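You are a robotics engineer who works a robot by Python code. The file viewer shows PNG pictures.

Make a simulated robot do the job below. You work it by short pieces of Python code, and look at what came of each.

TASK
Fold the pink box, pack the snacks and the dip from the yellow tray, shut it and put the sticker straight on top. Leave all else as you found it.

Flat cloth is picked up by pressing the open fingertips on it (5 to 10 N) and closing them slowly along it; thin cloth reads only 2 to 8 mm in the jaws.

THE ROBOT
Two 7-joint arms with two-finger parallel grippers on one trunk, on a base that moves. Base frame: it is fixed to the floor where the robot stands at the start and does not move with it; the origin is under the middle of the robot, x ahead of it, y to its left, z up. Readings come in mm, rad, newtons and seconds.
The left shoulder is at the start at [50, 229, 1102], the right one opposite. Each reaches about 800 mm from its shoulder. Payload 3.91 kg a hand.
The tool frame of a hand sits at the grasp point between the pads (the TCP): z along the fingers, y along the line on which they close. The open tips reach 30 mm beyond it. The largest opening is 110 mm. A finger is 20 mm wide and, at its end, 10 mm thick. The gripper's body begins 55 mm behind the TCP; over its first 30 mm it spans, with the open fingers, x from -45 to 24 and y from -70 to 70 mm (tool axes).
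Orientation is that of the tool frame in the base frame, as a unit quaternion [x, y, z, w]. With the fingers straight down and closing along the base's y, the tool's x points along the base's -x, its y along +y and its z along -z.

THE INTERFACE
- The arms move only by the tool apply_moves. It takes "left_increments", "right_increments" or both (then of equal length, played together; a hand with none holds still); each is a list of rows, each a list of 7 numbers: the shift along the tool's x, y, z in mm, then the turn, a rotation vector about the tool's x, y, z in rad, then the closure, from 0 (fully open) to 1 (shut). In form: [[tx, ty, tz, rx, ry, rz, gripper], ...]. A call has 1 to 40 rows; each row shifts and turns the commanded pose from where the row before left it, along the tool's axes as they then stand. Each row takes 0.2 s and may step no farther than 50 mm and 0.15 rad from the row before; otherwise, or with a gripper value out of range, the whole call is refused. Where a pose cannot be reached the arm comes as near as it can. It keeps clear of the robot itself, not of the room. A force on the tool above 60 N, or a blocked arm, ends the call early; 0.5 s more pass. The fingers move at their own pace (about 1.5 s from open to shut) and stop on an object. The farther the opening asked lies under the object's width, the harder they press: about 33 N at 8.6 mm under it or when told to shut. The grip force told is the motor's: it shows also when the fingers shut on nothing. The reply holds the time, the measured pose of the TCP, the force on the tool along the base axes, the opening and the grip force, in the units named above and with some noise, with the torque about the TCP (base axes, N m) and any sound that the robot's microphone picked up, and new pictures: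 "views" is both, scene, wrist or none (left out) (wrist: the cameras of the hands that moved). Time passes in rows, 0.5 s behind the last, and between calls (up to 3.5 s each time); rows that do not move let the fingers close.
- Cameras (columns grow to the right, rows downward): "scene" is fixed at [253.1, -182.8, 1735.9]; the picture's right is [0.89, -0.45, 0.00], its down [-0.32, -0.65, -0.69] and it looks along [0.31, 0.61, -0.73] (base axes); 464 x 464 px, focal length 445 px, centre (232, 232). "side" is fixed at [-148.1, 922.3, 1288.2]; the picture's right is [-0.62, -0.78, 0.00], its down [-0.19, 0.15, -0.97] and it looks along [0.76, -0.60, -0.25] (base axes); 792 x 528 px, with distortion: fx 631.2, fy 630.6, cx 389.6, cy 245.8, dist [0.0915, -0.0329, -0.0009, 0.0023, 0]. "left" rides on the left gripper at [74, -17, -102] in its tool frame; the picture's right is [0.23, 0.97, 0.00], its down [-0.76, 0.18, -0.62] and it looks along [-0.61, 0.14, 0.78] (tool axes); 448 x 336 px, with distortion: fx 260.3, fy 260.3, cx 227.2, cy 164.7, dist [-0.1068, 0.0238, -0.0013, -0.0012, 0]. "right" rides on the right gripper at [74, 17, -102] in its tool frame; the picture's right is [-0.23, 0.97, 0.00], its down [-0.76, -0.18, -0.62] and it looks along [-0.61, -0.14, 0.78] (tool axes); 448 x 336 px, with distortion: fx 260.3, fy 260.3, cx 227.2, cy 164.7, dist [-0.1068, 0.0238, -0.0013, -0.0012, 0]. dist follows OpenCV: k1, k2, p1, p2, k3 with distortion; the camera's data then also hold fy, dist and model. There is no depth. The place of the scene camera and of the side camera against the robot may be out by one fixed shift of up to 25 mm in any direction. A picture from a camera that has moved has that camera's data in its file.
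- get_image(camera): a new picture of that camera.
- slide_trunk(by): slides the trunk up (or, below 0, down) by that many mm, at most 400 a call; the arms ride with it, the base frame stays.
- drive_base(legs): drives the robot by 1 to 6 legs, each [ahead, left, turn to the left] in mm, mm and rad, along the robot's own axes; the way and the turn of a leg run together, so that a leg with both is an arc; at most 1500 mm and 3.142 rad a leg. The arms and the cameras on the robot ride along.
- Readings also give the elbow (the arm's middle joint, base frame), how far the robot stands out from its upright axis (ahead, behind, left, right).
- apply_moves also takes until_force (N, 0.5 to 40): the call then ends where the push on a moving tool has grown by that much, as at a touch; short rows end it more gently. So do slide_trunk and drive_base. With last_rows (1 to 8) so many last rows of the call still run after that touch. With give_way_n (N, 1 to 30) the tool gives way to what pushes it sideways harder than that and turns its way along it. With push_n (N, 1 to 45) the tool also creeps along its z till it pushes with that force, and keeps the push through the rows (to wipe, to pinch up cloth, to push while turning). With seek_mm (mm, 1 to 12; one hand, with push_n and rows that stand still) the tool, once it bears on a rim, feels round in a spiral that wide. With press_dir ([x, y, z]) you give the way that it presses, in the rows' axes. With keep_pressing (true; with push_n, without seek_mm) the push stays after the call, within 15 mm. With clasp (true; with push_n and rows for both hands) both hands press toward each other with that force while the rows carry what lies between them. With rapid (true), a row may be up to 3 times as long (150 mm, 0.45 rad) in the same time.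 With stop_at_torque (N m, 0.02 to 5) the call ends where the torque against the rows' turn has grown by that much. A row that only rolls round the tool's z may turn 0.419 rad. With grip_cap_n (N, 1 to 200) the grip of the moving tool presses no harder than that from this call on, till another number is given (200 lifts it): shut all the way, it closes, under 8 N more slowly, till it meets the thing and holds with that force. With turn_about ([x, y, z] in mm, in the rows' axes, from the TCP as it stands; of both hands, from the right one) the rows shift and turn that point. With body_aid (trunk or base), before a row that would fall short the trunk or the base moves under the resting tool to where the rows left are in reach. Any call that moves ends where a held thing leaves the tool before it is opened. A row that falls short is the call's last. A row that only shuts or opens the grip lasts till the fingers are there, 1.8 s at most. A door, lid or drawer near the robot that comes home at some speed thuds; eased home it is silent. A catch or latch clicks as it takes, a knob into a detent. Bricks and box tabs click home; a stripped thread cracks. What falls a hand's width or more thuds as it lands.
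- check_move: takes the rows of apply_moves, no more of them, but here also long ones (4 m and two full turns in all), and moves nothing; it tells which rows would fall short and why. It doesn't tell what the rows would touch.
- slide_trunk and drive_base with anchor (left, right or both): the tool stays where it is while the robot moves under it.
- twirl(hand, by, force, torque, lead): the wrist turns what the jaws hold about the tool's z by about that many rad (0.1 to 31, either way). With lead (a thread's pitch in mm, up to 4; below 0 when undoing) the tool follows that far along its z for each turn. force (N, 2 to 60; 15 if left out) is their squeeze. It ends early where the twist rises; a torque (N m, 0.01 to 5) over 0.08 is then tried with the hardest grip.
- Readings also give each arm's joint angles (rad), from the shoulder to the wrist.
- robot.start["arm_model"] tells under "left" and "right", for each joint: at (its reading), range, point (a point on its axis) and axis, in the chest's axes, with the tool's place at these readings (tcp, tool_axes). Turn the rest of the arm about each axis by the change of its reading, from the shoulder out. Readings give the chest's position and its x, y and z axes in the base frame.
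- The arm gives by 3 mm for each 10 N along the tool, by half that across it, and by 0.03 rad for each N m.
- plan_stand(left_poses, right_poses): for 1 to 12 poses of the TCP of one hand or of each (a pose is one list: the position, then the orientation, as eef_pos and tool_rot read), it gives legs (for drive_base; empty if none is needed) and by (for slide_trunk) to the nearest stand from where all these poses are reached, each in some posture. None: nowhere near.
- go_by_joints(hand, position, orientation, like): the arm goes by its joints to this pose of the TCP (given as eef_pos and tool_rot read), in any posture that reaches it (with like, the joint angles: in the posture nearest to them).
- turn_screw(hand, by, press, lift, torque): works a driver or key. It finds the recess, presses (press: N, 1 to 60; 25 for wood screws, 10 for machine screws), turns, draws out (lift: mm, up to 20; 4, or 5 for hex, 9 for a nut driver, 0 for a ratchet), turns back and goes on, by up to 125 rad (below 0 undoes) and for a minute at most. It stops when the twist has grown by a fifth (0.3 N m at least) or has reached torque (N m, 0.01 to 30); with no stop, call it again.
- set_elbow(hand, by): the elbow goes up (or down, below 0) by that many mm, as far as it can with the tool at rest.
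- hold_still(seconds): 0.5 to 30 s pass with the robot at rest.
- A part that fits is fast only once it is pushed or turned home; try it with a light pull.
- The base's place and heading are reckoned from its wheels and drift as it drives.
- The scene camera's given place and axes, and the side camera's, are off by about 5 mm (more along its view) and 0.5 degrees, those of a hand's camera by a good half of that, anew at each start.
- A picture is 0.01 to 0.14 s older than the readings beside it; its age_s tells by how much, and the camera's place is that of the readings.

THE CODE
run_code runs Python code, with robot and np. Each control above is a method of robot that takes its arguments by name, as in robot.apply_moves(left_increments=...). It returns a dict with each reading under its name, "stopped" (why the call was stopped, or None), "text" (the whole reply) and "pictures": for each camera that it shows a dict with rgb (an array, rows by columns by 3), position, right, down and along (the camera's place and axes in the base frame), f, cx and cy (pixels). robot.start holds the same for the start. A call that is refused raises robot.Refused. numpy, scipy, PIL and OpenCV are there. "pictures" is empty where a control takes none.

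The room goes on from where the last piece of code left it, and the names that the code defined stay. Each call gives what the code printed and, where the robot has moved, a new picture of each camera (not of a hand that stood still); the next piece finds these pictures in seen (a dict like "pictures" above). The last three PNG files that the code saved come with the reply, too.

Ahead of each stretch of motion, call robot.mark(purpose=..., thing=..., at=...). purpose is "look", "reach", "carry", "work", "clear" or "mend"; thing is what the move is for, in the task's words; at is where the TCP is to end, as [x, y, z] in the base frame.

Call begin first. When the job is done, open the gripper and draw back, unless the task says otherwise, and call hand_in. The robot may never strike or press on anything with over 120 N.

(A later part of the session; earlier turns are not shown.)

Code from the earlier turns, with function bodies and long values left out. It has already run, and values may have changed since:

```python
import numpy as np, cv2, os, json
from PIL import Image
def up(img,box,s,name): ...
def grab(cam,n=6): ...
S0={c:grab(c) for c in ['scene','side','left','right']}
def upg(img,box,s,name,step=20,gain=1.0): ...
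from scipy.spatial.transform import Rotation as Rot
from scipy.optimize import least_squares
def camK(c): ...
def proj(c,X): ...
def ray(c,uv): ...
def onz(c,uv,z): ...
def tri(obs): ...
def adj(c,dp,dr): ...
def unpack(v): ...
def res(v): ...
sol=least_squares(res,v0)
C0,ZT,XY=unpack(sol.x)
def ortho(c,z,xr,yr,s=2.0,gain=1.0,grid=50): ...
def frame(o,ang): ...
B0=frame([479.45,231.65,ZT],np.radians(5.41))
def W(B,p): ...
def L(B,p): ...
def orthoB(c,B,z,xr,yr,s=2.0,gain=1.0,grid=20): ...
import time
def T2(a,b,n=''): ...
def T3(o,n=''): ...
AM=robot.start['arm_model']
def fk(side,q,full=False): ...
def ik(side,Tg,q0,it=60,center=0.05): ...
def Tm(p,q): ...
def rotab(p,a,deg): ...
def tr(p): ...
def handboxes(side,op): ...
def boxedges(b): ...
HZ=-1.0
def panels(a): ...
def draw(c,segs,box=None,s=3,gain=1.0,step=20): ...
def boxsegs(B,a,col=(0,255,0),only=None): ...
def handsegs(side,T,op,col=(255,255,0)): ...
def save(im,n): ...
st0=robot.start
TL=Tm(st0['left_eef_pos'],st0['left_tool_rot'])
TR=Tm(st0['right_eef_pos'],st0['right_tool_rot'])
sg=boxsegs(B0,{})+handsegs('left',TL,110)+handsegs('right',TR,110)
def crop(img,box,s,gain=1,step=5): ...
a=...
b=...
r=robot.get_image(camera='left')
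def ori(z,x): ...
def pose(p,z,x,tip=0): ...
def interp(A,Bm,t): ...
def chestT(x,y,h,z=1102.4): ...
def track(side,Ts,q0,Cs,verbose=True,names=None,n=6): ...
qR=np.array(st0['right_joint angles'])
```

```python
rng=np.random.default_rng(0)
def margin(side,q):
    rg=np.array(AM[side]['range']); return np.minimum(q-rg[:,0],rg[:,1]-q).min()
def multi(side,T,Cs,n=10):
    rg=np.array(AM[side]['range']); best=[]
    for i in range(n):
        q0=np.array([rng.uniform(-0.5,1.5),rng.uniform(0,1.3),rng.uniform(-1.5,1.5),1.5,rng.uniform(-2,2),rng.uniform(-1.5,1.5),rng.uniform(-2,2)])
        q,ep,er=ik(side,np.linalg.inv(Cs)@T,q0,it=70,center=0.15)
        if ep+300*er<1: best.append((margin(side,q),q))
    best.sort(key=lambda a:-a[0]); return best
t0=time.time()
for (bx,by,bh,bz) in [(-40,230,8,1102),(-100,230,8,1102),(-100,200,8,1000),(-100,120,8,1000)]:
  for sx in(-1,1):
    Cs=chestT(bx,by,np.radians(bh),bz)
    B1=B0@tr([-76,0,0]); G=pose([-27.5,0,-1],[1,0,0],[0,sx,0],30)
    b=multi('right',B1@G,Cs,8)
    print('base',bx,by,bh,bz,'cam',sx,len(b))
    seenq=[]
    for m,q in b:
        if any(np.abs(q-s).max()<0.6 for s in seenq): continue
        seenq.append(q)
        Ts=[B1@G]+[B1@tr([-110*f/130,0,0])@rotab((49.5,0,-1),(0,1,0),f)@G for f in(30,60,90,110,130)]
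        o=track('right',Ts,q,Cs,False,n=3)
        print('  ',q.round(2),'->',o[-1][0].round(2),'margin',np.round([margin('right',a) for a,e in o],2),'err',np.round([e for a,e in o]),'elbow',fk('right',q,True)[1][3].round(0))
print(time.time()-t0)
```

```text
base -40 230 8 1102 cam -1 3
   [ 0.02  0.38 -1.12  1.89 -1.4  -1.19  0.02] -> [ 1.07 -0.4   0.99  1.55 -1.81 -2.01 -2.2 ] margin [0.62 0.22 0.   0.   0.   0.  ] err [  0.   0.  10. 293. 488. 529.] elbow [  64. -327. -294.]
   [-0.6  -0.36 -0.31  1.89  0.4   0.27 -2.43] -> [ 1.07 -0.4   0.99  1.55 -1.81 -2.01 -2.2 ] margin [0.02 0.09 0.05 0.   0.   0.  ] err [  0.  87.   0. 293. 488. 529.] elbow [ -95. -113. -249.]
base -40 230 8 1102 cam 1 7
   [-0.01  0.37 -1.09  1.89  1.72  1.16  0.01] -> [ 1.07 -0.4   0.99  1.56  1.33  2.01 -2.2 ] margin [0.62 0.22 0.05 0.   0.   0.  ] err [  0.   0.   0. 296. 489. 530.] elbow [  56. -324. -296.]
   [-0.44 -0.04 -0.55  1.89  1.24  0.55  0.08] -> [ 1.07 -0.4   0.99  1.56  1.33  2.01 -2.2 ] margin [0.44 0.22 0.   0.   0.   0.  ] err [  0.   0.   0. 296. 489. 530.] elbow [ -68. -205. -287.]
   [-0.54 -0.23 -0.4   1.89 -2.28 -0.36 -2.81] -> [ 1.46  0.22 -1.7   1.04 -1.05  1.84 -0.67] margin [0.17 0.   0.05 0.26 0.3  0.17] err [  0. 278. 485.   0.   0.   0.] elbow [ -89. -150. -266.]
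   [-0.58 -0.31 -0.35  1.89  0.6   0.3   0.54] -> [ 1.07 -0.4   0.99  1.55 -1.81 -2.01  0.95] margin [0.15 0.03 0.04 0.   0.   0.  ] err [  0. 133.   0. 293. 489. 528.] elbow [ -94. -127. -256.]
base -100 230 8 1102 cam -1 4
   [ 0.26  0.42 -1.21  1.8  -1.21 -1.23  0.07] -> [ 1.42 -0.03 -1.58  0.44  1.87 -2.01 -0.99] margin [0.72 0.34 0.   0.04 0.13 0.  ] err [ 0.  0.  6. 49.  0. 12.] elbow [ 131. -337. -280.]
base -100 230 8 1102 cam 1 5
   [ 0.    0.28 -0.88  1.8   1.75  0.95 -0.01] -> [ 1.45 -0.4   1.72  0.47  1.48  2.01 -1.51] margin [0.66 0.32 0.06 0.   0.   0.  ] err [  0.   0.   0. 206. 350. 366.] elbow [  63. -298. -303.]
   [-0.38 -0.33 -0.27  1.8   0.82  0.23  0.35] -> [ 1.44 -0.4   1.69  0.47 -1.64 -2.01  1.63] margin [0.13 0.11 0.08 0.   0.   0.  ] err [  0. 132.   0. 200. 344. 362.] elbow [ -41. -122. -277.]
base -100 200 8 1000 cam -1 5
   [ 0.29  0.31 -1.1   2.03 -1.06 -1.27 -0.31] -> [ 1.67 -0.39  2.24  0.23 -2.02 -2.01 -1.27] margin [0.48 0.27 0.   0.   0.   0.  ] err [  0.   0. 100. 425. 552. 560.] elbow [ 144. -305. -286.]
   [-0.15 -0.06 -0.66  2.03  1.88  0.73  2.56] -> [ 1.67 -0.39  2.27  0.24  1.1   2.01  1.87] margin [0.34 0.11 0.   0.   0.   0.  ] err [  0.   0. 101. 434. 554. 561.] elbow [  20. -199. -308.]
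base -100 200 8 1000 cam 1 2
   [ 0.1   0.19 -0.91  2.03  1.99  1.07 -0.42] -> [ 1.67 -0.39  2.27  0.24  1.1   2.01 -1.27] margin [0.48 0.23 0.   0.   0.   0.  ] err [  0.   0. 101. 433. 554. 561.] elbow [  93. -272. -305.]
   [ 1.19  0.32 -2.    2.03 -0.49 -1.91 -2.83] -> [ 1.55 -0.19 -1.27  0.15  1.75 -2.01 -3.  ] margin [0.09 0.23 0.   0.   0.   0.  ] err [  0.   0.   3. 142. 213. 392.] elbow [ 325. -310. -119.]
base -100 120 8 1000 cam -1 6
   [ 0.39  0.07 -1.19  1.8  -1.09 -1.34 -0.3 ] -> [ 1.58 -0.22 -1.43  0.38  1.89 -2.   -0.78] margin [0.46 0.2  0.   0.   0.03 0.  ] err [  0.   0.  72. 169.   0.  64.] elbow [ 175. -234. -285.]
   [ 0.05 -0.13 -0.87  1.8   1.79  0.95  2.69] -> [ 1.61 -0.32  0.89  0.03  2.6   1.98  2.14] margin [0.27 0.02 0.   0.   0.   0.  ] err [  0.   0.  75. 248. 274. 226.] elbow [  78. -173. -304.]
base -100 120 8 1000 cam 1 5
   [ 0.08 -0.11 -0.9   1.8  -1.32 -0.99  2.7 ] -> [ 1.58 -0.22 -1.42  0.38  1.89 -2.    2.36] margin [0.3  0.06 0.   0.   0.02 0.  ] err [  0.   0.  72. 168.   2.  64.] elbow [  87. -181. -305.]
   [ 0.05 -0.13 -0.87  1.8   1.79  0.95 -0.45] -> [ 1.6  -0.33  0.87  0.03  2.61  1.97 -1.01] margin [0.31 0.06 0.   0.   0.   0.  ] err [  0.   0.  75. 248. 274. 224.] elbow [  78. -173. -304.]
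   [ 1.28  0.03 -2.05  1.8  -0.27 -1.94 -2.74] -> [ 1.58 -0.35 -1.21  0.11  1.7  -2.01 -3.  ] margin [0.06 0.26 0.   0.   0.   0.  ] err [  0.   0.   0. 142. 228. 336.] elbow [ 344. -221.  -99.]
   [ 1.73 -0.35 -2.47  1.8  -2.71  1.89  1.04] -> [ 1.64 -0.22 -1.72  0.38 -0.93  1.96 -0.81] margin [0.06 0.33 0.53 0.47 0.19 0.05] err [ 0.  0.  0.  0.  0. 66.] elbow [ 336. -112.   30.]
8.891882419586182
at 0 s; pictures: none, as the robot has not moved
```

```python
def rows_from(T0,Ts,gs):
    rows=[];P=T0
    for T,g in zip(Ts,gs):
        D=np.linalg.inv(P)@T
        rows.append([*D[:3,3],*Rot.from_matrix(D[:3,:3]).as_rotvec(),float(np.clip(g,0,1))]); P=T
    return [[float(x) for x in r] for r in rows]
def sidepose(side,tip,pitch,yaw=0,roll=0):
    # hand slanting in from its own side, closing along u, camera up; tip = middle of the finger ends (box frame)
    s=1 if side=='right' else -1; p=np.radians(pitch)
    T=pose([0,0,0],[0,s*np.cos(p),-np.sin(p)],[0,s*np.sin(p),np.cos(p)],30)
    return tr(tip)@rotab((0,0,0),(0,0,1),yaw)@rotab((0,0,0),(0,1,0),roll)@T
def chk(side,Ts,T0,label=''):
    rows=rows_from(T0,Ts,[0.5]*len(Ts))
    try:
        r=robot.check_move(**{side+'_increments':rows}); print(label,r['text'][:700])
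    except robot.Refused as e: print(label,'refused',e)
def seqR(psi=50):
    up=sidepose('right',(-49.5,-75,44),90-psi)
    G=rotab((-49.5,0,-1),(0,1,0),-90)@up
    S=[tr([-25,-25,70])@rotab((-100,-75,0),(0,1,0),30)@G,tr([-20,-20,0])@G,G]+[rotab((-49.5,0,-1),(0,1,0),f)@G for f in(30,60,90,115,90)]
    S+=[sidepose('right',(-49.5,-130,100),40),sidepose('right',(160,-160,35),15),sidepose('right',(160,-60,35),15),sidepose('right',(120,-60,80),8),sidepose('right',(65,-65,55),8),sidepose('right',(35,-65,45),10)]
    return S
for d,dz in[(450,0),(450,80),(480,80)]:
    Bv=frame([d,0,ZT+dz],0)
    S=[Bv@T for T in seqR()]
    print('----',d,dz); chk('right',S,TR)
    o=track('right',S,qR,chestT(0,0,0),True,n=3) if d==450 else None
```

```text
---- 450 0
 right hand would fall short: row 10 (row 10: the arm is stretched; short by 6.0 mm and 0.017 rad; another posture of the arm reaches the last pose; with body_aid the robot looks for a place from which the rows are in reach)
0 [-0.21  1.19 -0.55  2.46 -2.76  0.21 -0.79] err 0.0 elbow [  40. -513. -127.] wrist [ 207. -269. -181.]
1 [-0.2   0.96 -0.8   2.05 -2.53 -0.4  -1.71] err 0.0 elbow [  25. -475. -188.] wrist [ 194. -264. -319.]
2 [-0.01  0.94 -0.98  2.02 -2.28 -0.39 -1.91] err 0.0 elbow [  60. -470. -195.] wrist [ 214. -244. -319.]
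3 [-0.3   0.68 -0.34  2.27 -2.08  0.52 -1.77] err 0.0 elbow [  -5. -418. -240.] wrist [ 239. -244. -226.]
4 [ 0.03  0.65 -0.33  2.24 -2.    1.07 -1.19] err 0.0 elbow [  75. -411. -251.] wrist [ 307. -244. -158.]
5 [ 0.41  0.64 -0.49  1.95 -1.67  1.36 -0.86] err 0.0 elbow [ 166. -407. -226.] wrist [ 401. -244. -133.]
6 [ 0.66  0.6  -0.69  1.59 -1.38  1.5  -0.72] err 0.0 elbow [ 223. -393. -199.] wrist [ 479. -244. -150.]
7 [ 0.54  0.79 -0.71  1.95 -1.56  1.18 -0.85] err 0.0 elbow [ 180. -440. -187.] wrist [ 400. -244. -133.]
8 [ 0.6   0.97 -0.63  1.99 -1.34  1.23 -0.88] err 0.0 elbow [ 169. -478. -143.] wrist [ 400. -299.  -77.]
9 [ 1.18  0.24 -0.69  0.03 -1.12  1.69 -1.98] err 10.4 elbow [ 336. -292. -103.] wrist [ 601. -370. -221.]
10 [ 1.04  0.21 -0.72  0.41 -1.09  1.45 -1.78] err 3.0 elbow [ 321. -280. -143.] wrist [ 610. -273. -226.]
11 [ 0.84  0.4  -0.69  0.94 -0.97  1.32 -1.57] err 0.0 elbow [ 276. -338. -183.] wrist [ 570. -278. -207.]
12 [ 0.66  0.53 -0.7   1.22 -0.94  1.21 -1.55] err 0.0 elbow [ 230. -374. -208.] wrist [ 515. -283. -232.]
13 [ 0.58  0.6  -0.72  1.37 -0.94  1.14 -1.53] err 0.0 elbow [ 207. -394. -211.] wrist [ 485. -282. -235.]
---- 450 80
 right hand would fall short: row 1, 2, 3, 4 (row 1: joint 4 at its end (1 is at the shoulder); short by 50.0 mm and 0.436 rad; another posture of the arm reaches the last pose; with body_aid the robot looks for a place from which the rows are in reach)
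0 [-0.03  1.43 -0.51  2.51 -2.86  0.28 -0.37] err 103.8 elbow [  66. -535.  -53.] wrist [ 232. -293. -120.]
1 [-0.38  0.99 -0.5   2.32 -2.56 -0.17 -1.62] err 41.4 elbow [  -0. -483. -172.] wrist [ 194. -264. -239.]
2 [-0.22  0.93 -0.61  2.28 -2.25 -0.1  -1.92] err 0.0 elbow [  23. -471. -193.] wrist [ 214. -244. -239.]
3 [-0.24  0.62 -0.2   2.47 -2.17  0.79 -1.52] err 0.0 elbow [  10. -407. -252.] wrist [ 239. -244. -146.]
4 [ 0.2   0.65 -0.27  2.36 -1.94  1.26 -0.97] err 0.0 elbow [ 120. -412. -241.] wrist [ 307. -244.  -78.]
5 [ 0.58  0.67 -0.47  2.03 -1.57  1.45 -0.67] err 0.0 elbow [ 201. -414. -199.] wrist [ 400. -244.  -53.]
6 [ 0.8   0.64 -0.69  1.69 -1.28  1.54 -0.55] err 0.0 elbow [ 245. -405. -166.] wrist [ 479. -244.  -70.]
7 [ 0.73  0.84 -0.71  2.03 -1.45  1.24 -0.68] err 0.0 elbow [ 206. -450. -152.] wrist [ 401. -244.  -53.]
8 [ 0.83  1.   -0.64  2.02 -1.22  1.31 -0.73] err 0.0 elbow [ 191. -483. -109.] wrist [ 400. -299.    3.]
9 [ 1.09  0.44 -0.71  0.58 -1.02  1.59 -1.63] err 0.0 elbow [ 312. -348. -118.] wrist [ 610. -373. -146.]
10 [ 1.05  0.35 -0.79  0.77 -1.01  1.36 -1.51] err 0.0 elbow [ 314. -323. -135.] wrist [ 610. -273. -146.]
11 [ 0.93  0.49 -0.75  1.12 -0.9   1.25 -1.38] err 0.0 elbow [ 283. -364. -154.] wrist [ 570. -278. -127.]
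12 [ 0.76  0.63 -0.74  1.4  -0.88  1.14 -1.37] err 0.0 elbow [ 240. -401. -176.] wrist [ 515. -283. -152.]
13 [ 0.7   0.71 -0.76  1.55 -0.89  1.07 -1.34] err 0.0 elbow [ 219. -420. -177.] wrist [ 485. -282. -155.]
---- 480 80
 right hand would fall short: row 1, 2, 10, 11 (row 1: joint 4 at its end (1 is at the shoulder); short by 23.0 mm and 0.227 rad; another posture of the arm reaches the last pose; with body_aid the robot looks for a place from which the rows are in reach)
at 0 s; pictures: scene, side
```

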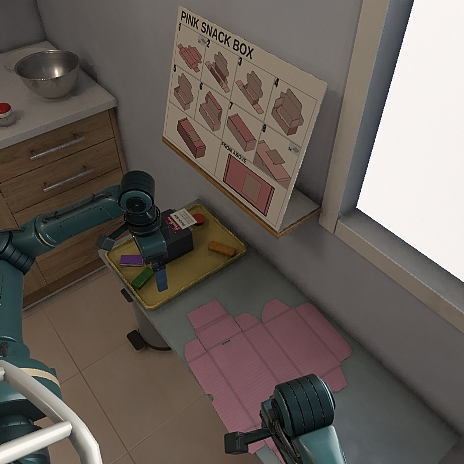

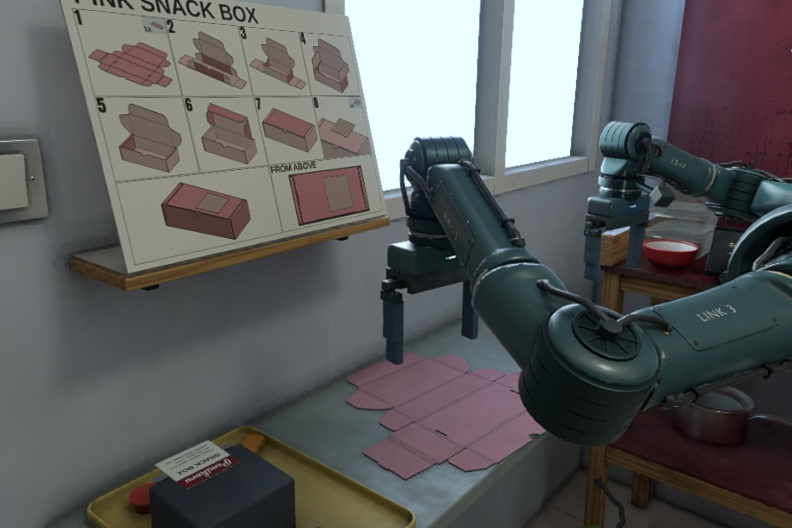

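```python
robot.mark(purpose='reach',thing='pink box',at=[447,222,1018])
r=robot.drive_base(legs=[[40,188,0.094]])
print(r['text'])
```

```text
time: 2.4
left_eef_pos: [346.0, 673.6, 1021.9]
left_tool_rot: [-0.046, 0.999, 0.0, 0.0]
left_ft_force: [-0.1, -1.1, 0.2]
left_wrist_torque: [0.01, 0.0, 0.02]
left_opening: 110.1
left_gripper_force: 0.0
left_joint angles: [0.888, 1.433, -0.461, 1.861, 1.611, -2.011, 0.387]
left_elbow: [82.5, 732.0, 1082.8]
right_eef_pos: [445.3, 223.4, 1017.6]
right_tool_rot: [-0.046, 0.999, 0.0, 0.0]
right_ft_force: [-0.7, -0.4, -0.3]
right_wrist_torque: [0.0, -0.03, -0.01]
right_opening: 109.9
right_gripper_force: 0.0
right_joint angles: [1.55, 0.232, -1.204, 1.66, -1.559, 1.934, -1.716]
right_elbow: [411.6, -53.0, 1102.1]
trunk travel left (down, up): [-322.0, 181.0]
robot x, y, heading: [28.0, 194.7, 0.094]
stands out: [461.0, 295.0, 596.0, 344.0]
chest position: [29.5, 192.5, 1101.8]
chest axes: [[0.9957, 0.0927, 0.0], [-0.0927, 0.9957, 0.0004], [0.0, -0.0004, 1.0]]
at 2 s; pictures: scene, right, left, side
```

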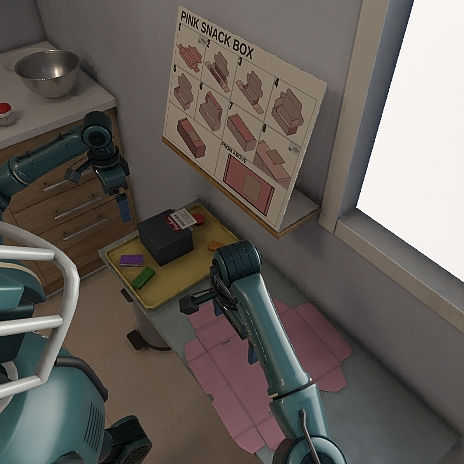

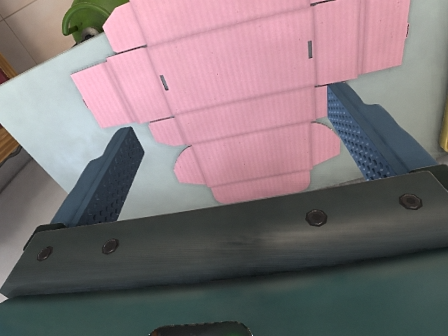

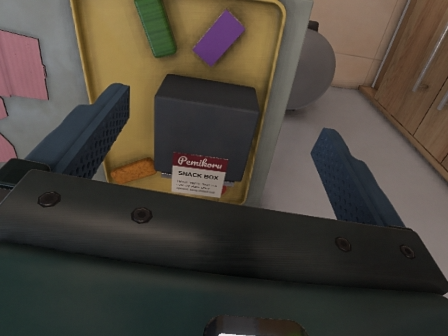

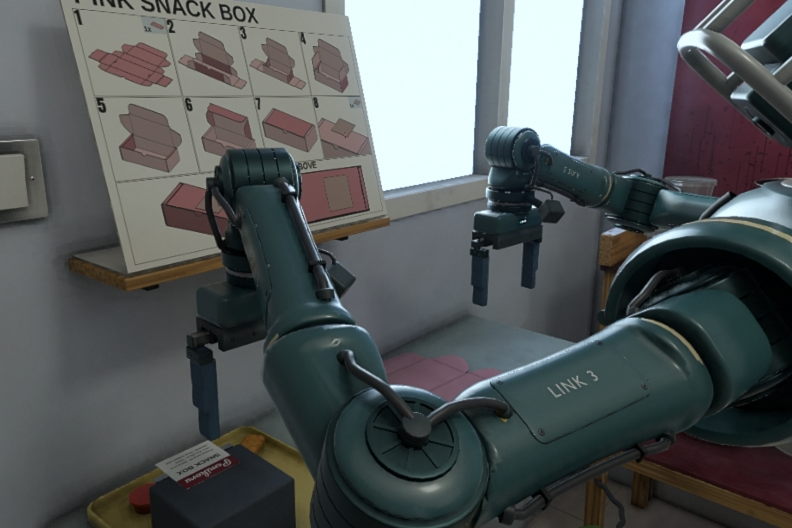

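```python
last=r
S1={c:grab(c) for c in ['scene','side','left','right']}
sg=boxsegs(B0,{})
save(draw(S1['right'],sg,(0,0,448,220),3.2),'a.png')
save(draw(S1['left'],sg,(0,0,320,220),4.4,1.3),'b.png')
print({k:v for k,v in S1['right'].items() if k!='rgb'})
```

```text
{'position': array([ 369.5,  233.1, 1121.8]), 'right': array([ 1.348e-01,  9.909e-01, -9.000e-04]), 'down': array([ 0.775 , -0.1049,  0.6232]), 'along': array([ 0.6174, -0.0847, -0.7821]), 'f': 260.3, 'cx': 227.2, 'cy': 164.7, 'fy': 260.3, 'dist': array([-0.1068,  0.0238, -0.0013, -0.0012,  0.    ]), 'model': 'radial', 'age_s': 0.121}
at 2 s; pictures: a.png, b.png
```

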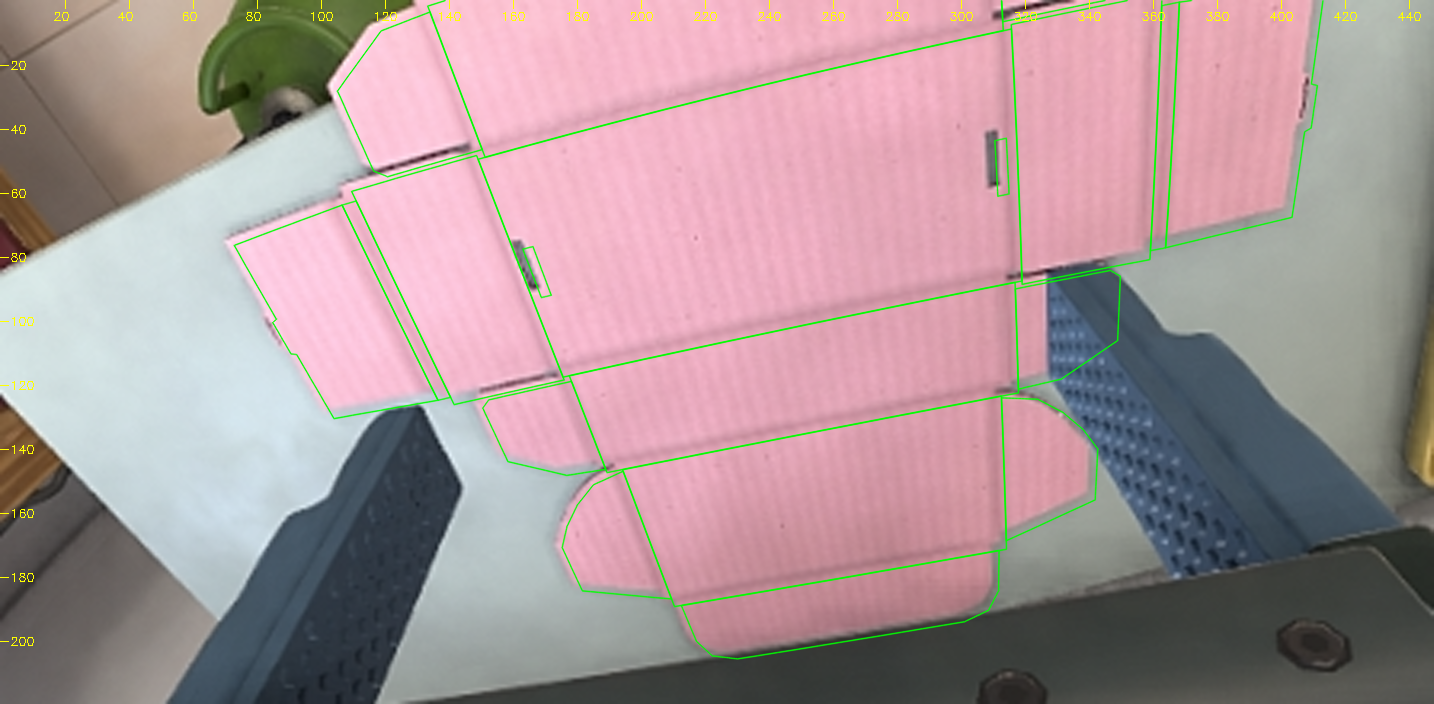

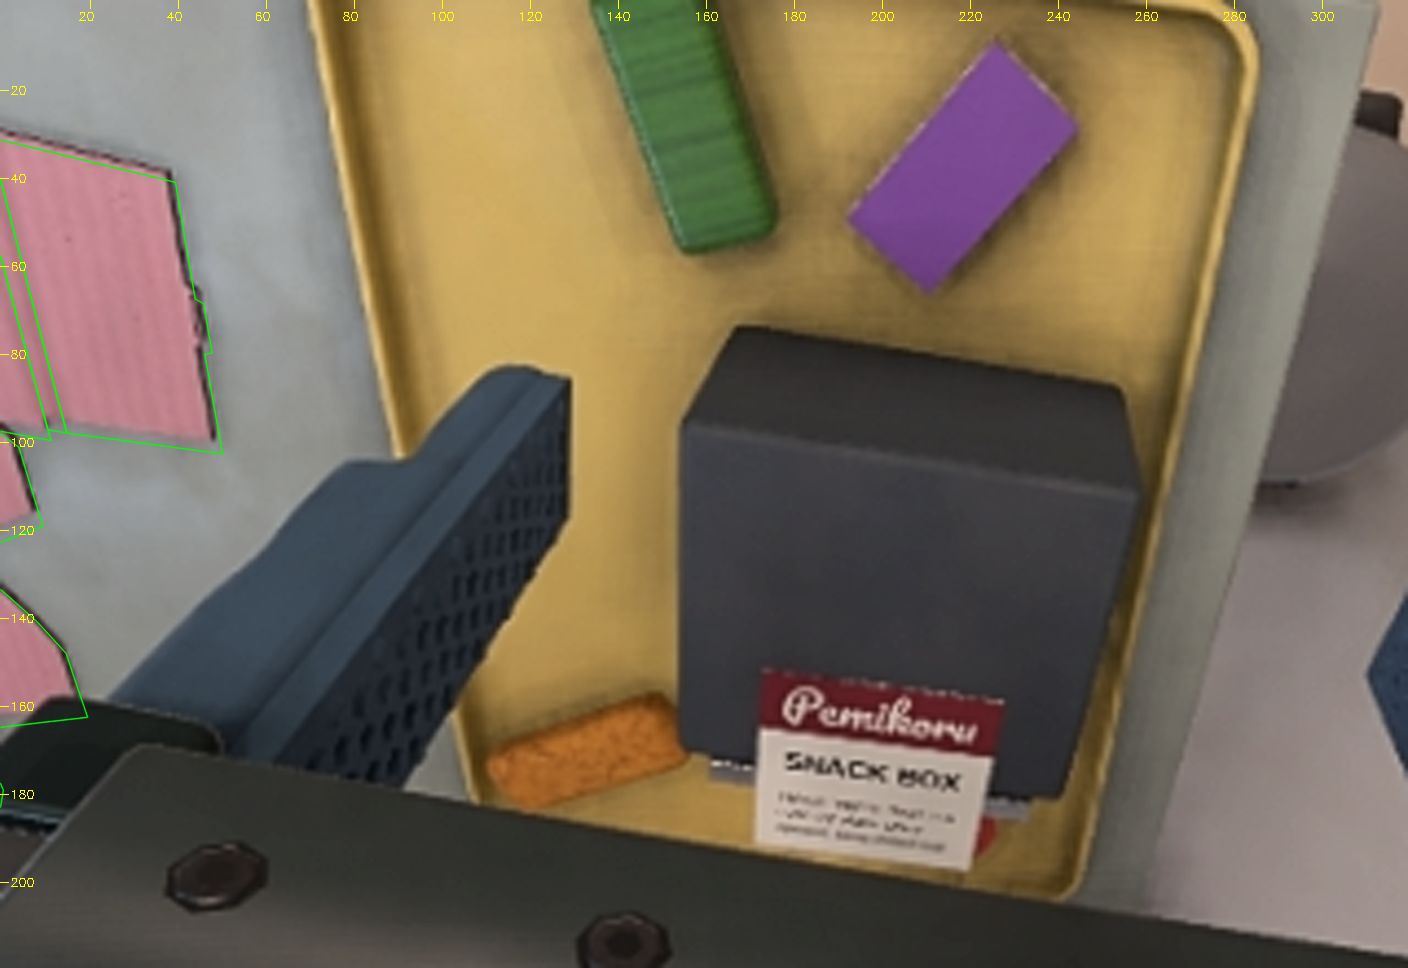

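```python
from scipy.ndimage import map_coordinates, gaussian_filter
def pinkness(img):
    f=img.astype(np.float32)+4
    return (f[...,0]-f[...,1])/(f.sum(2)/3)+0.6*(f[...,2]-f[...,1])/(f.sum(2)/3)
def silh(c,B,a,S=3):
    h,w=c['rgb'].shape[:2]; m=np.zeros((h*S,w*S),np.uint8); K,D,R,p=camK(c)
    for k,V in panels(a).items():
        if k.startswith('slot'): continue
        V=W(B,V); X=np.vstack([np.linspace(V[i],V[(i+1)%len(V)],8) for i in range(len(V))])
        Y=(X-p)@R.T; ok=(Y[:,2]>5)&((Y[:,0]**2+Y[:,1]**2)<2.5*Y[:,2]**2)
        if ok.sum()<3: continue
        cv2.fillPoly(m,[np.round((proj(c,X[ok])+0.5)*S-0.5).astype(np.int32)],1)
    return m
def samples(a,step=7):
    out=[]
    for k,V in panels(a).items():
        if k.startswith('slot'): continue
        for i in range(len(V)):
            n=int(np.linalg.norm(V[i]-V[(i+1)%len(V)])/step)
            for t in (np.arange(n)+0.5)/max(n,1): out.append((k,i,t))
    return out
def spts(a,sm):
    Pn=panels(a); return np.array([Pn[k][i]*(1-t)+Pn[k][(i+1)%len(Pn[k])]*t for k,i,t in sm])
def match(c,B,a,rad=5,excl=None):
    sm=samples(a); X=W(B,spts(a,sm)); X2=W(B,spts(a,[(k,i,t+0.01) for k,i,t in sm]))
    K,D,R,p=camK(c); Y=(X-p)@R.T
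    uv=proj(c,X); tg=proj(c,X2)-uv; tg/=np.linalg.norm(tg,axis=1)[:,None]+1e-9; nr=np.stack([tg[:,1],-tg[:,0]],1)
    m=silh(c,B,a); h,w=c['rgb'].shape[:2]; f=c['rgb'].astype(np.float32)
    pk=gaussian_filter(f[...,0]-f[...,1]+0.6*(f[...,2]-f[...,1]),0.6); pn=gaussian_filter(pinkness(c['rgb']),0.6)
    out=[]; ts=np.arange(-rad-2,rad+2.01,0.25)
    for j in range(len(sm)):
        if Y[j,2]<5 or Y[j,0]**2+Y[j,1]**2>1.6*Y[j,2]**2: continue
        if not(rad+3<uv[j,0]<w-rad-4 and rad+3<uv[j,1]<h-rad-4): continue
        g=lambda d:m[int((uv[j,1]+d*nr[j,1]+0.5)*3),int((uv[j,0]+d*nr[j,0]+0.5)*3)]
        i1,i2=(g(1.2)+g(3))/2,(g(-1.2)+g(-3))/2
        if i1==0 and i2==1: n=nr[j]
        elif i1==1 and i2==0: n=-nr[j]
        else: continue
        if excl is not None and excl[int(uv[j,1]),int(uv[j,0])]: continue
        pts=uv[j]+ts[:,None]*n; v=map_coordinates(pk,[pts[:,1],pts[:,0]],order=1); vn=map_coordinates(pn,[pts[:,1],pts[:,0]],order=1)
        d=v[:-8]-v[8:]; i=int(np.argmax(d))
        if d[i]<10 or i in(0,len(d)-1) or vn[max(i-2,0)]<0.15: continue
        out.append((sm[j],pts[i+4],n))
    return out
def hadj(c,h):
    K,D,R,p=camK(c); return adj(c,R.T@h[:3],R.T@h[3:])
def handmask(c,side,T,op):
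    h,w=c['rgb'].shape[:2]; m=np.zeros((h,w),np.uint8); K,D,R,p=camK(c)
    for bx in handboxes(side,op):
        X=W(T,np.vstack([np.linspace(a,b,6) for a,b in boxedges(bx)])); Y=(X-p)@R.T
        ok=(Y[:,2]>5)&((Y[:,0]**2+Y[:,1]**2)<2.5*Y[:,2]**2)
        if ok.sum()>3: cv2.fillConvexPoly(m,cv2.convexHull(np.round(proj(c,X[ok])).astype(np.int32)),1)
    return cv2.dilate(m,np.ones((15,15),np.uint8))
def curT(r,side): return Tm(r[side+'_eef_pos'],r[side+'_tool_rot'])
views=[('scene',S0,0),('side',S0,0),('left',S0,0),('right',S0,0),('scene',S1,0),('left',S1,1),('right',S1,1)]
def unp(v):
    Ba=frame(v[0:3],v[3]); Dr=frame([v[4],v[5],0],0)@rotab((30,190,0),(0,0,1),np.degrees(v[6]))
    H={'left':v[7:13],'right':v[13:19]}; E={'scene':(v[19:22]+v[22:25],v[25:28]),'side':(v[19:22]+v[28:31],v[31:34])}
    return Ba,Dr,H,E,v[34]
def vcam(n,S,H,E): return hadj(S[n],H[n]) if n in H else adj(S[n],*E[n])
v=np.zeros(35); v[:4]=[479.45,231.65,ZT,np.radians(5.41)]; v[19:22]=sol.x[:3]; v[22:28]=sol.x[3:9]; v[28:34]=sol.x[9:15]; v[4:6]=[-3,-3]; v[34]=1
def scaled(B,s): return B@np.diag([s,s,1,1])
for it in range(3):
    Ba,Dr,H,E,s=unp(v); M=[]
    for n,S,d in views:
        c=vcam(n,S,H,E); rr=st0 if S is S0 else last
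        ex=handmask(c,n,curT(rr,n),110) if n in H else None
        m=match(c,scaled((Dr if d else np.eye(4))@Ba,s),{},4 if it==0 else 2,ex); M.append((spts({},[x[0] for x in m]),np.array([x[1] for x in m]),np.array([x[2] for x in m])))
    def res(v):
        Ba,Dr,H,E,s=unp(v); r=[v[4:6]/4,[v[6]/0.005],v[19:22]/14,v[22:25]/3.5,v[28:31]/3.5,v[25:28]/0.006,v[31:34]/0.006,[(s-1)/0.02]]
        for h in H.values(): r+=[h[:3]/1.8,h[3:]/0.0035]
        for (n,S,d),(X,uv,nn) in zip(views,M):
            e=((proj(vcam(n,S,H,E),W(scaled((Dr if d else np.eye(4))@Ba,s),X))-uv)*nn).sum(1)
            r.append(np.tanh(e/1.0)*1.0/0.8)
        return np.concatenate(r)
    so=least_squares(res,v,x_scale='jac'); v=so.x
    print([len(m[0]) for m in M],so.cost.round(1),v.round(3))
cov=np.linalg.inv(so.jac.T@so.jac); print('sd',np.sqrt(np.diag(cov))[[0,1,2,4,5,34]].round(3))
Ba,Dr,H,E,s=unp(v); print(Dr@Ba, np.degrees(v[3]+v[6]))
```

```text
[153, 147, 84, 46, 131, 29, 80] 67.1 [ 4.80684e+02  2.31766e+02  7.82455e+02  9.80000e-02 -3.22300e+00
 -2.78000e+00 -3.00000e-03  6.10000e-01  1.27000e-01 -1.99000e-01
 -1.00000e-03  1.00000e-03 -1.00000e-03 -7.66000e-01  2.48000e-01
  7.46000e-01 -2.00000e-03  1.00000e-03  2.00000e-03 -1.57700e+01
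  1.37620e+01  1.21700e+01 -1.65700e+00  2.58900e+00  1.10500e+00
 -1.00000e-03 -5.00000e-03  1.00000e-03  6.72000e-01 -1.72900e+00
 -3.44000e-01 -4.00000e-03  1.00000e-03  1.00000e-03  1.00200e+00]
[155, 147, 85, 47, 132, 32, 81] 67.2 [ 4.80739e+02  2.31709e+02  7.82285e+02  9.80000e-02 -3.28500e+00
 -2.79000e+00 -3.00000e-03  6.25000e-01  1.28000e-01 -2.11000e-01
 -0.00000e+00  1.00000e-03 -1.00000e-03 -7.73000e-01  2.53000e-01
  7.56000e-01 -2.00000e-03  0.00000e+00  2.00000e-03 -1.57310e+01
  1.34920e+01  1.18990e+01 -1.60300e+00  2.56400e+00  9.82000e-01
 -1.00000e-03 -5.00000e-03  0.00000e+00  6.19000e-01 -1.72100e+00
 -2.39000e-01 -4.00000e-03  1.00000e-03  2.00000e-03  1.00200e+00]
[155, 148, 87, 46, 131, 32, 81] 66.9 [ 4.80729e+02  2.31683e+02  7.82408e+02  9.80000e-02 -3.26400e+00
 -2.71600e+00 -3.00000e-03  6.27000e-01  1.88000e-01 -1.30000e-01
 -0.00000e+00  1.00000e-03 -1.00000e-03 -8.12000e-01  2.02000e-01
  6.81000e-01 -3.00000e-03  0.00000e+00  2.00000e-03 -1.58490e+01
  1.31150e+01  1.17950e+01 -1.56100e+00  2.60200e+00  1.07200e+00
 -1.00000e-03 -5.00000e-03  0.00000e+00  5.71000e-01 -1.78300e+00
 -3.35000e-01 -4.00000e-03  1.00000e-03  2.00000e-03  1.00200e+00]
sd [1.593 1.486 1.889 0.571 1.312 0.004]
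[[ 9.95534171e-01 -9.44018821e-02  0.00000000e+00  4.77596032e+02]
 [ 9.44018821e-02  9.95534171e-01  0.00000000e+00  2.27526753e+02]
 [ 0.00000000e+00  0.00000000e+00  1.00000000e+00  7.82408258e+02]
 [ 0.00000000e+00  0.00000000e+00  0.00000000e+00  1.00000000e+00]] 5.4168954696643326
at 2 s; pictures: none, as the robot has not moved
```

```python
B=Dr@Ba; Bstart=B.copy(); ZTAB=780.4
def xf(c,T):
    c=dict(c); c['position']=W(T,c['position'])
    for k in('right','down','along'): c[k]=T[:3,:3]@np.array(c[k])
    return c
def cal(n,c): return hadj(c,H[n]) if n in H else xf(adj(c,*E[n]),Dr)
C0n={n:(xf(hadj(S0[n],H[n]),Dr) if n in H else cal(n,S0[n])) for n in S0}
C1={n:cal(n,S1[n]) for n in S1}
save(draw(C0n['right'],[],(0,0,230,300),4,1.5),'a.png')
save(draw(C0n['side'],[],(560,150,792,528),3.4,1.8),'b.png')
for z in (850,900,950,1000): print(z,onz(C0n['side'],(601,267),z).round(0),onz(C0n['side'],(720,290),z).round(0),onz(C0n['right'],(113,118),z).round(0),onz(C0n['right'],(30,10),z).round(0))
```

```text
850 [ 718. -462.  850.] [ 450. -507.  850.] [ 452. -161.  850.] [ 323. -185.  850.]
900 [ 620. -307.  900.] [ 382. -347.  900.] [ 431. -131.  900.] [ 326. -150.  900.]
950 [ 522. -152.  950.] [ 314. -187.  950.] [ 410. -100.  950.] [ 329. -115.  950.]
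1000 [ 424.    3. 1000.] [ 245.  -27. 1000.] [ 390.  -69. 1000.] [ 332.  -80. 1000.]
at 2 s; pictures: a.png, b.png
```

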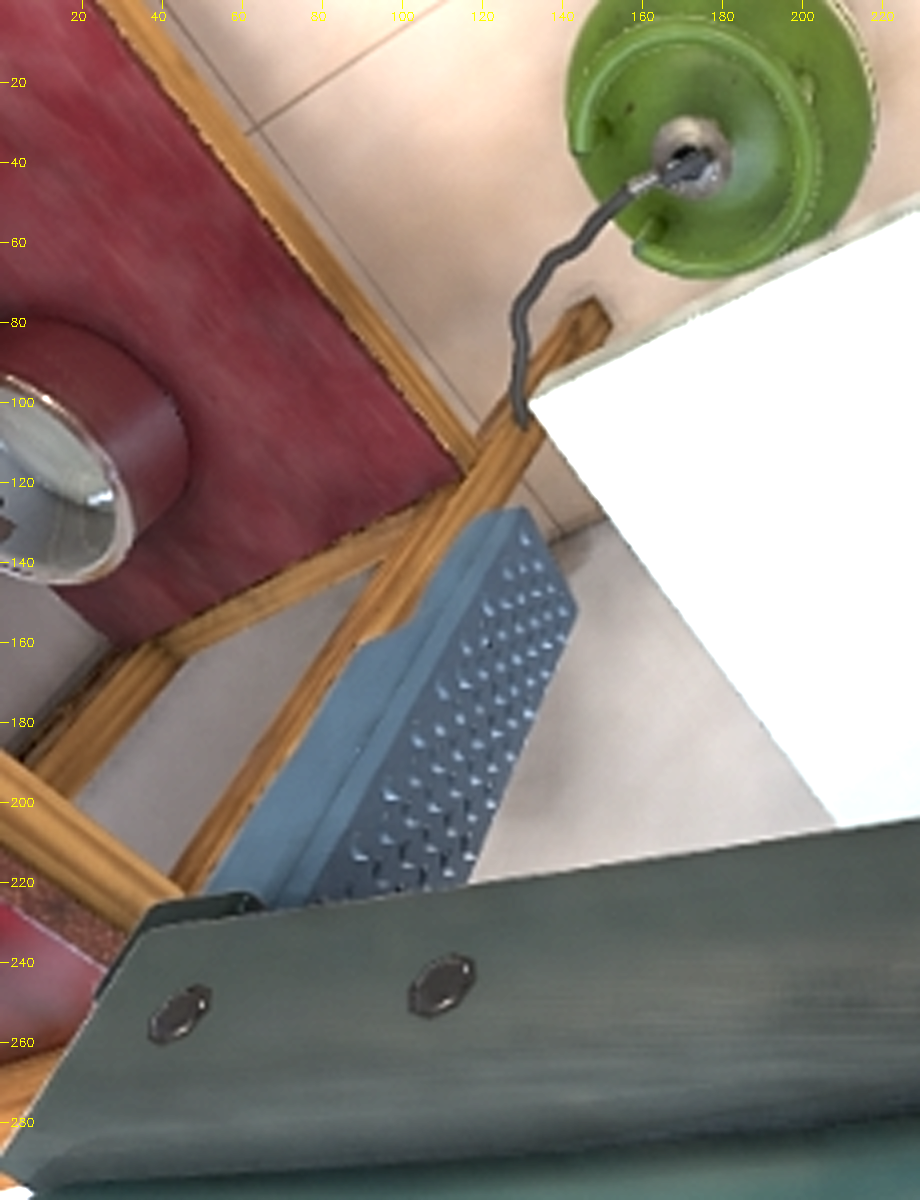

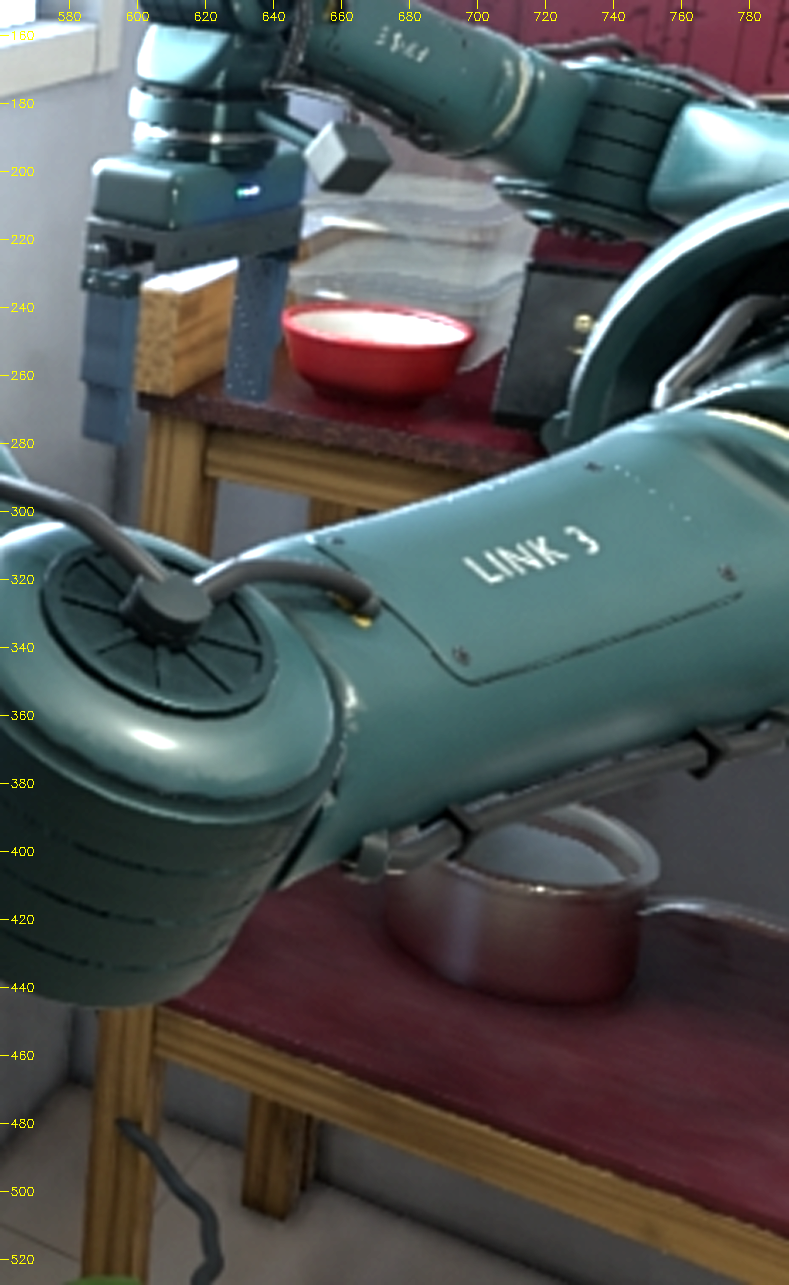

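```python
def handboxes(side,op):
    h=op/2; s=-1 if side=='left' else 1
    b=[]
    for g in(1,-1):
        b.append(((-10,10),sorted((g*h,g*(h+10))),(6,30)))
        b.append(((-10,10),sorted((g*h,g*(h+14))),(-45,6)))
        b.append(((-12,12),sorted((g*h,g*(h+15))),(-55,-45)))
    b.append(((-24,24),(-58,58),(-108,-55)))
    b.append(((-36,36),(-36,36),(-150,-108)))
    b.append(((-40,40),(-40,40),(-228,-150)))
    b.append(((66,102),(s*17-17,s*17+17),(-132,-97)))
    return b
save(draw(C1['side'],[],(170,140,380,450),4,2.5),'a.png')
save(draw(C1['scene'],[],(70,100,150,240),8,2.2),'b.png')
save(draw(C1['scene'],[],(170,230,290,380),8,2.2),'c.png')
from scipy.ndimage import gaussian_filter1d
cmd={s:curT(last,s) for s in('left','right')}; grip={'left':0.,'right':0.}
def gop(op): return float(np.clip(1-op/110,0,1))
def plan(T0,g0,keys,v=35,w=0.12,blend=12,n=None,ease=True):
    # keys: list of (T, closure or None); corners are rounded; gives sampled poses and closures
    Ps=[T0];Gs=[g0];P=T0;G=g0;Ls=[0]
    for T,g in keys:
        g=G if g is None else g
        d=max(np.linalg.norm(T[:3,3]-P[:3,3]),np.linalg.norm(Rot.from_matrix(P[:3,:3].T@T[:3,:3]).as_rotvec())*v/w,abs(g-G)*v/0.2,1e-3)
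        m=max(1,int(np.ceil(d)))
        for t in np.linspace(0,1,m+1)[1:]: Ps.append(interp(P,T,t)); Gs.append(G+(g-G)*t); Ls.append(Ls[-1]+d/m)
        P=T;G=g
    Ps=np.array(Ps);Ls=np.array(Ls); pos=Ps[:,:3,3].copy(); Q=Rot.from_matrix(Ps[:,:3,:3]).as_quat()
    for i in range(1,len(Q)):
        if Q[i]@Q[i-1]<0: Q[i]*=-1
    if blend and len(pos)>3:
        def sm(A):
            k=min(len(A)-1,int(4*blend)); E_=np.vstack([2*A[0]-A[k:0:-1],A,2*A[-1]-A[-2:-k-2:-1]])
            return gaussian_filter1d(E_,min(blend,k/4),axis=0)[k:k+len(A)]
        pos=sm(pos);Q=sm(Q)
    if n is None: n=max(1,int(np.ceil(Ls[-1]/v))+(2 if ease and Ls[-1]>v else 0))
    wt=np.ones(n)
    if ease and n>=3: wt[0]=wt[-1]=0.35
    if ease and n>=5: wt[1]=wt[-2]=0.75
    ss=np.cumsum(wt)/wt.sum()*Ls[-1]; out=[];go=[]
    for s_ in ss:
        q=np.array([np.interp(s_,Ls,Q[:,k]) for k in range(4)])
        out.append(Tm([np.interp(s_,Ls,pos[:,k]) for k in range(3)],q/np.linalg.norm(q))); go.append(float(np.interp(s_,Ls,Gs)))
    out[-1]=keys[-1][0]; return out,go
def build(left=None,right=None,hold=0,**kw):
    K={s:k for s,k in(('left',left),('right',right)) if k}
    n=max(len(plan(cmd[s],grip[s],k,**kw)[0]) for s,k in K.items())
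    kw=dict(kw); kw['n']=n; out={}
    for s,k in K.items():
        Ts,gs=plan(cmd[s],grip[s],k,**kw); out[s]=(Ts+[Ts[-1]]*hold,gs+[gs[-1]]*hold)
    return out
def check(left=None,right=None,**kw):
    P=build(left,right,**kw); a={s+'_increments':rows_from(cmd[s],*P[s])[:40] for s in P}
    print(len(list(P.values())[0][0]),'rows:',robot.check_move(**a)['text'][:600])
def report(r,sides=('left','right')):
    for s in sides:
        T=curT(r,s); d=T[:3,3]-cmd[s][:3,3]; a=Rot.from_matrix(T[:3,:3]@cmd[s][:3,:3].T).as_rotvec()
        print(s,'tip(box)',L(B,W(T,[0,0,30])).round(1),'err',d.round(1),a.round(3),'F(box)',(np.array(r[s+'_ft_force'])@B[:3,:3]).round(1),'M',r[s+'_wrist_torque'],'open',r[s+'_opening'],'grip',r[s+'_gripper_force'],'q',np.round(r[s+'_joint angles'],2))
    ex=[l for l in r['text'].split('\n') if not l.startswith(('left_','right_','trunk','robot x','stands','chest','time'))]
    print('t',r['time'],'stopped:',r['stopped'],ex)
def go(left=None,right=None,hold=0,opts={},**kw):
    global last
    P=build(left,right,hold,**kw); n=len(list(P.values())[0][0])
    for i in range(0,n,40):
        a={s+'_increments':rows_from(cmd[s],P[s][0][i:i+40],P[s][1][i:i+40]) for s in P}
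        last=robot.apply_moves(**a,**opts)
        for s in P: cmd[s]=P[s][0][i:i+40][-1]; grip[s]=P[s][1][i:i+40][-1]
        if last['stopped']:
            for s in P: cmd[s]=curT(last,s)
            break
    report(last,list(P)); return last
def mark(p,thing,T): robot.mark(purpose=p,thing=thing,at=[float(x) for x in T[:3,3]])
def shots(names=('scene','side','left','right'),n=4): return {k:cal(k,grab(k,n)) for k in names}
```

```text
at 2 s; pictures: a.png, b.png, c.png
```

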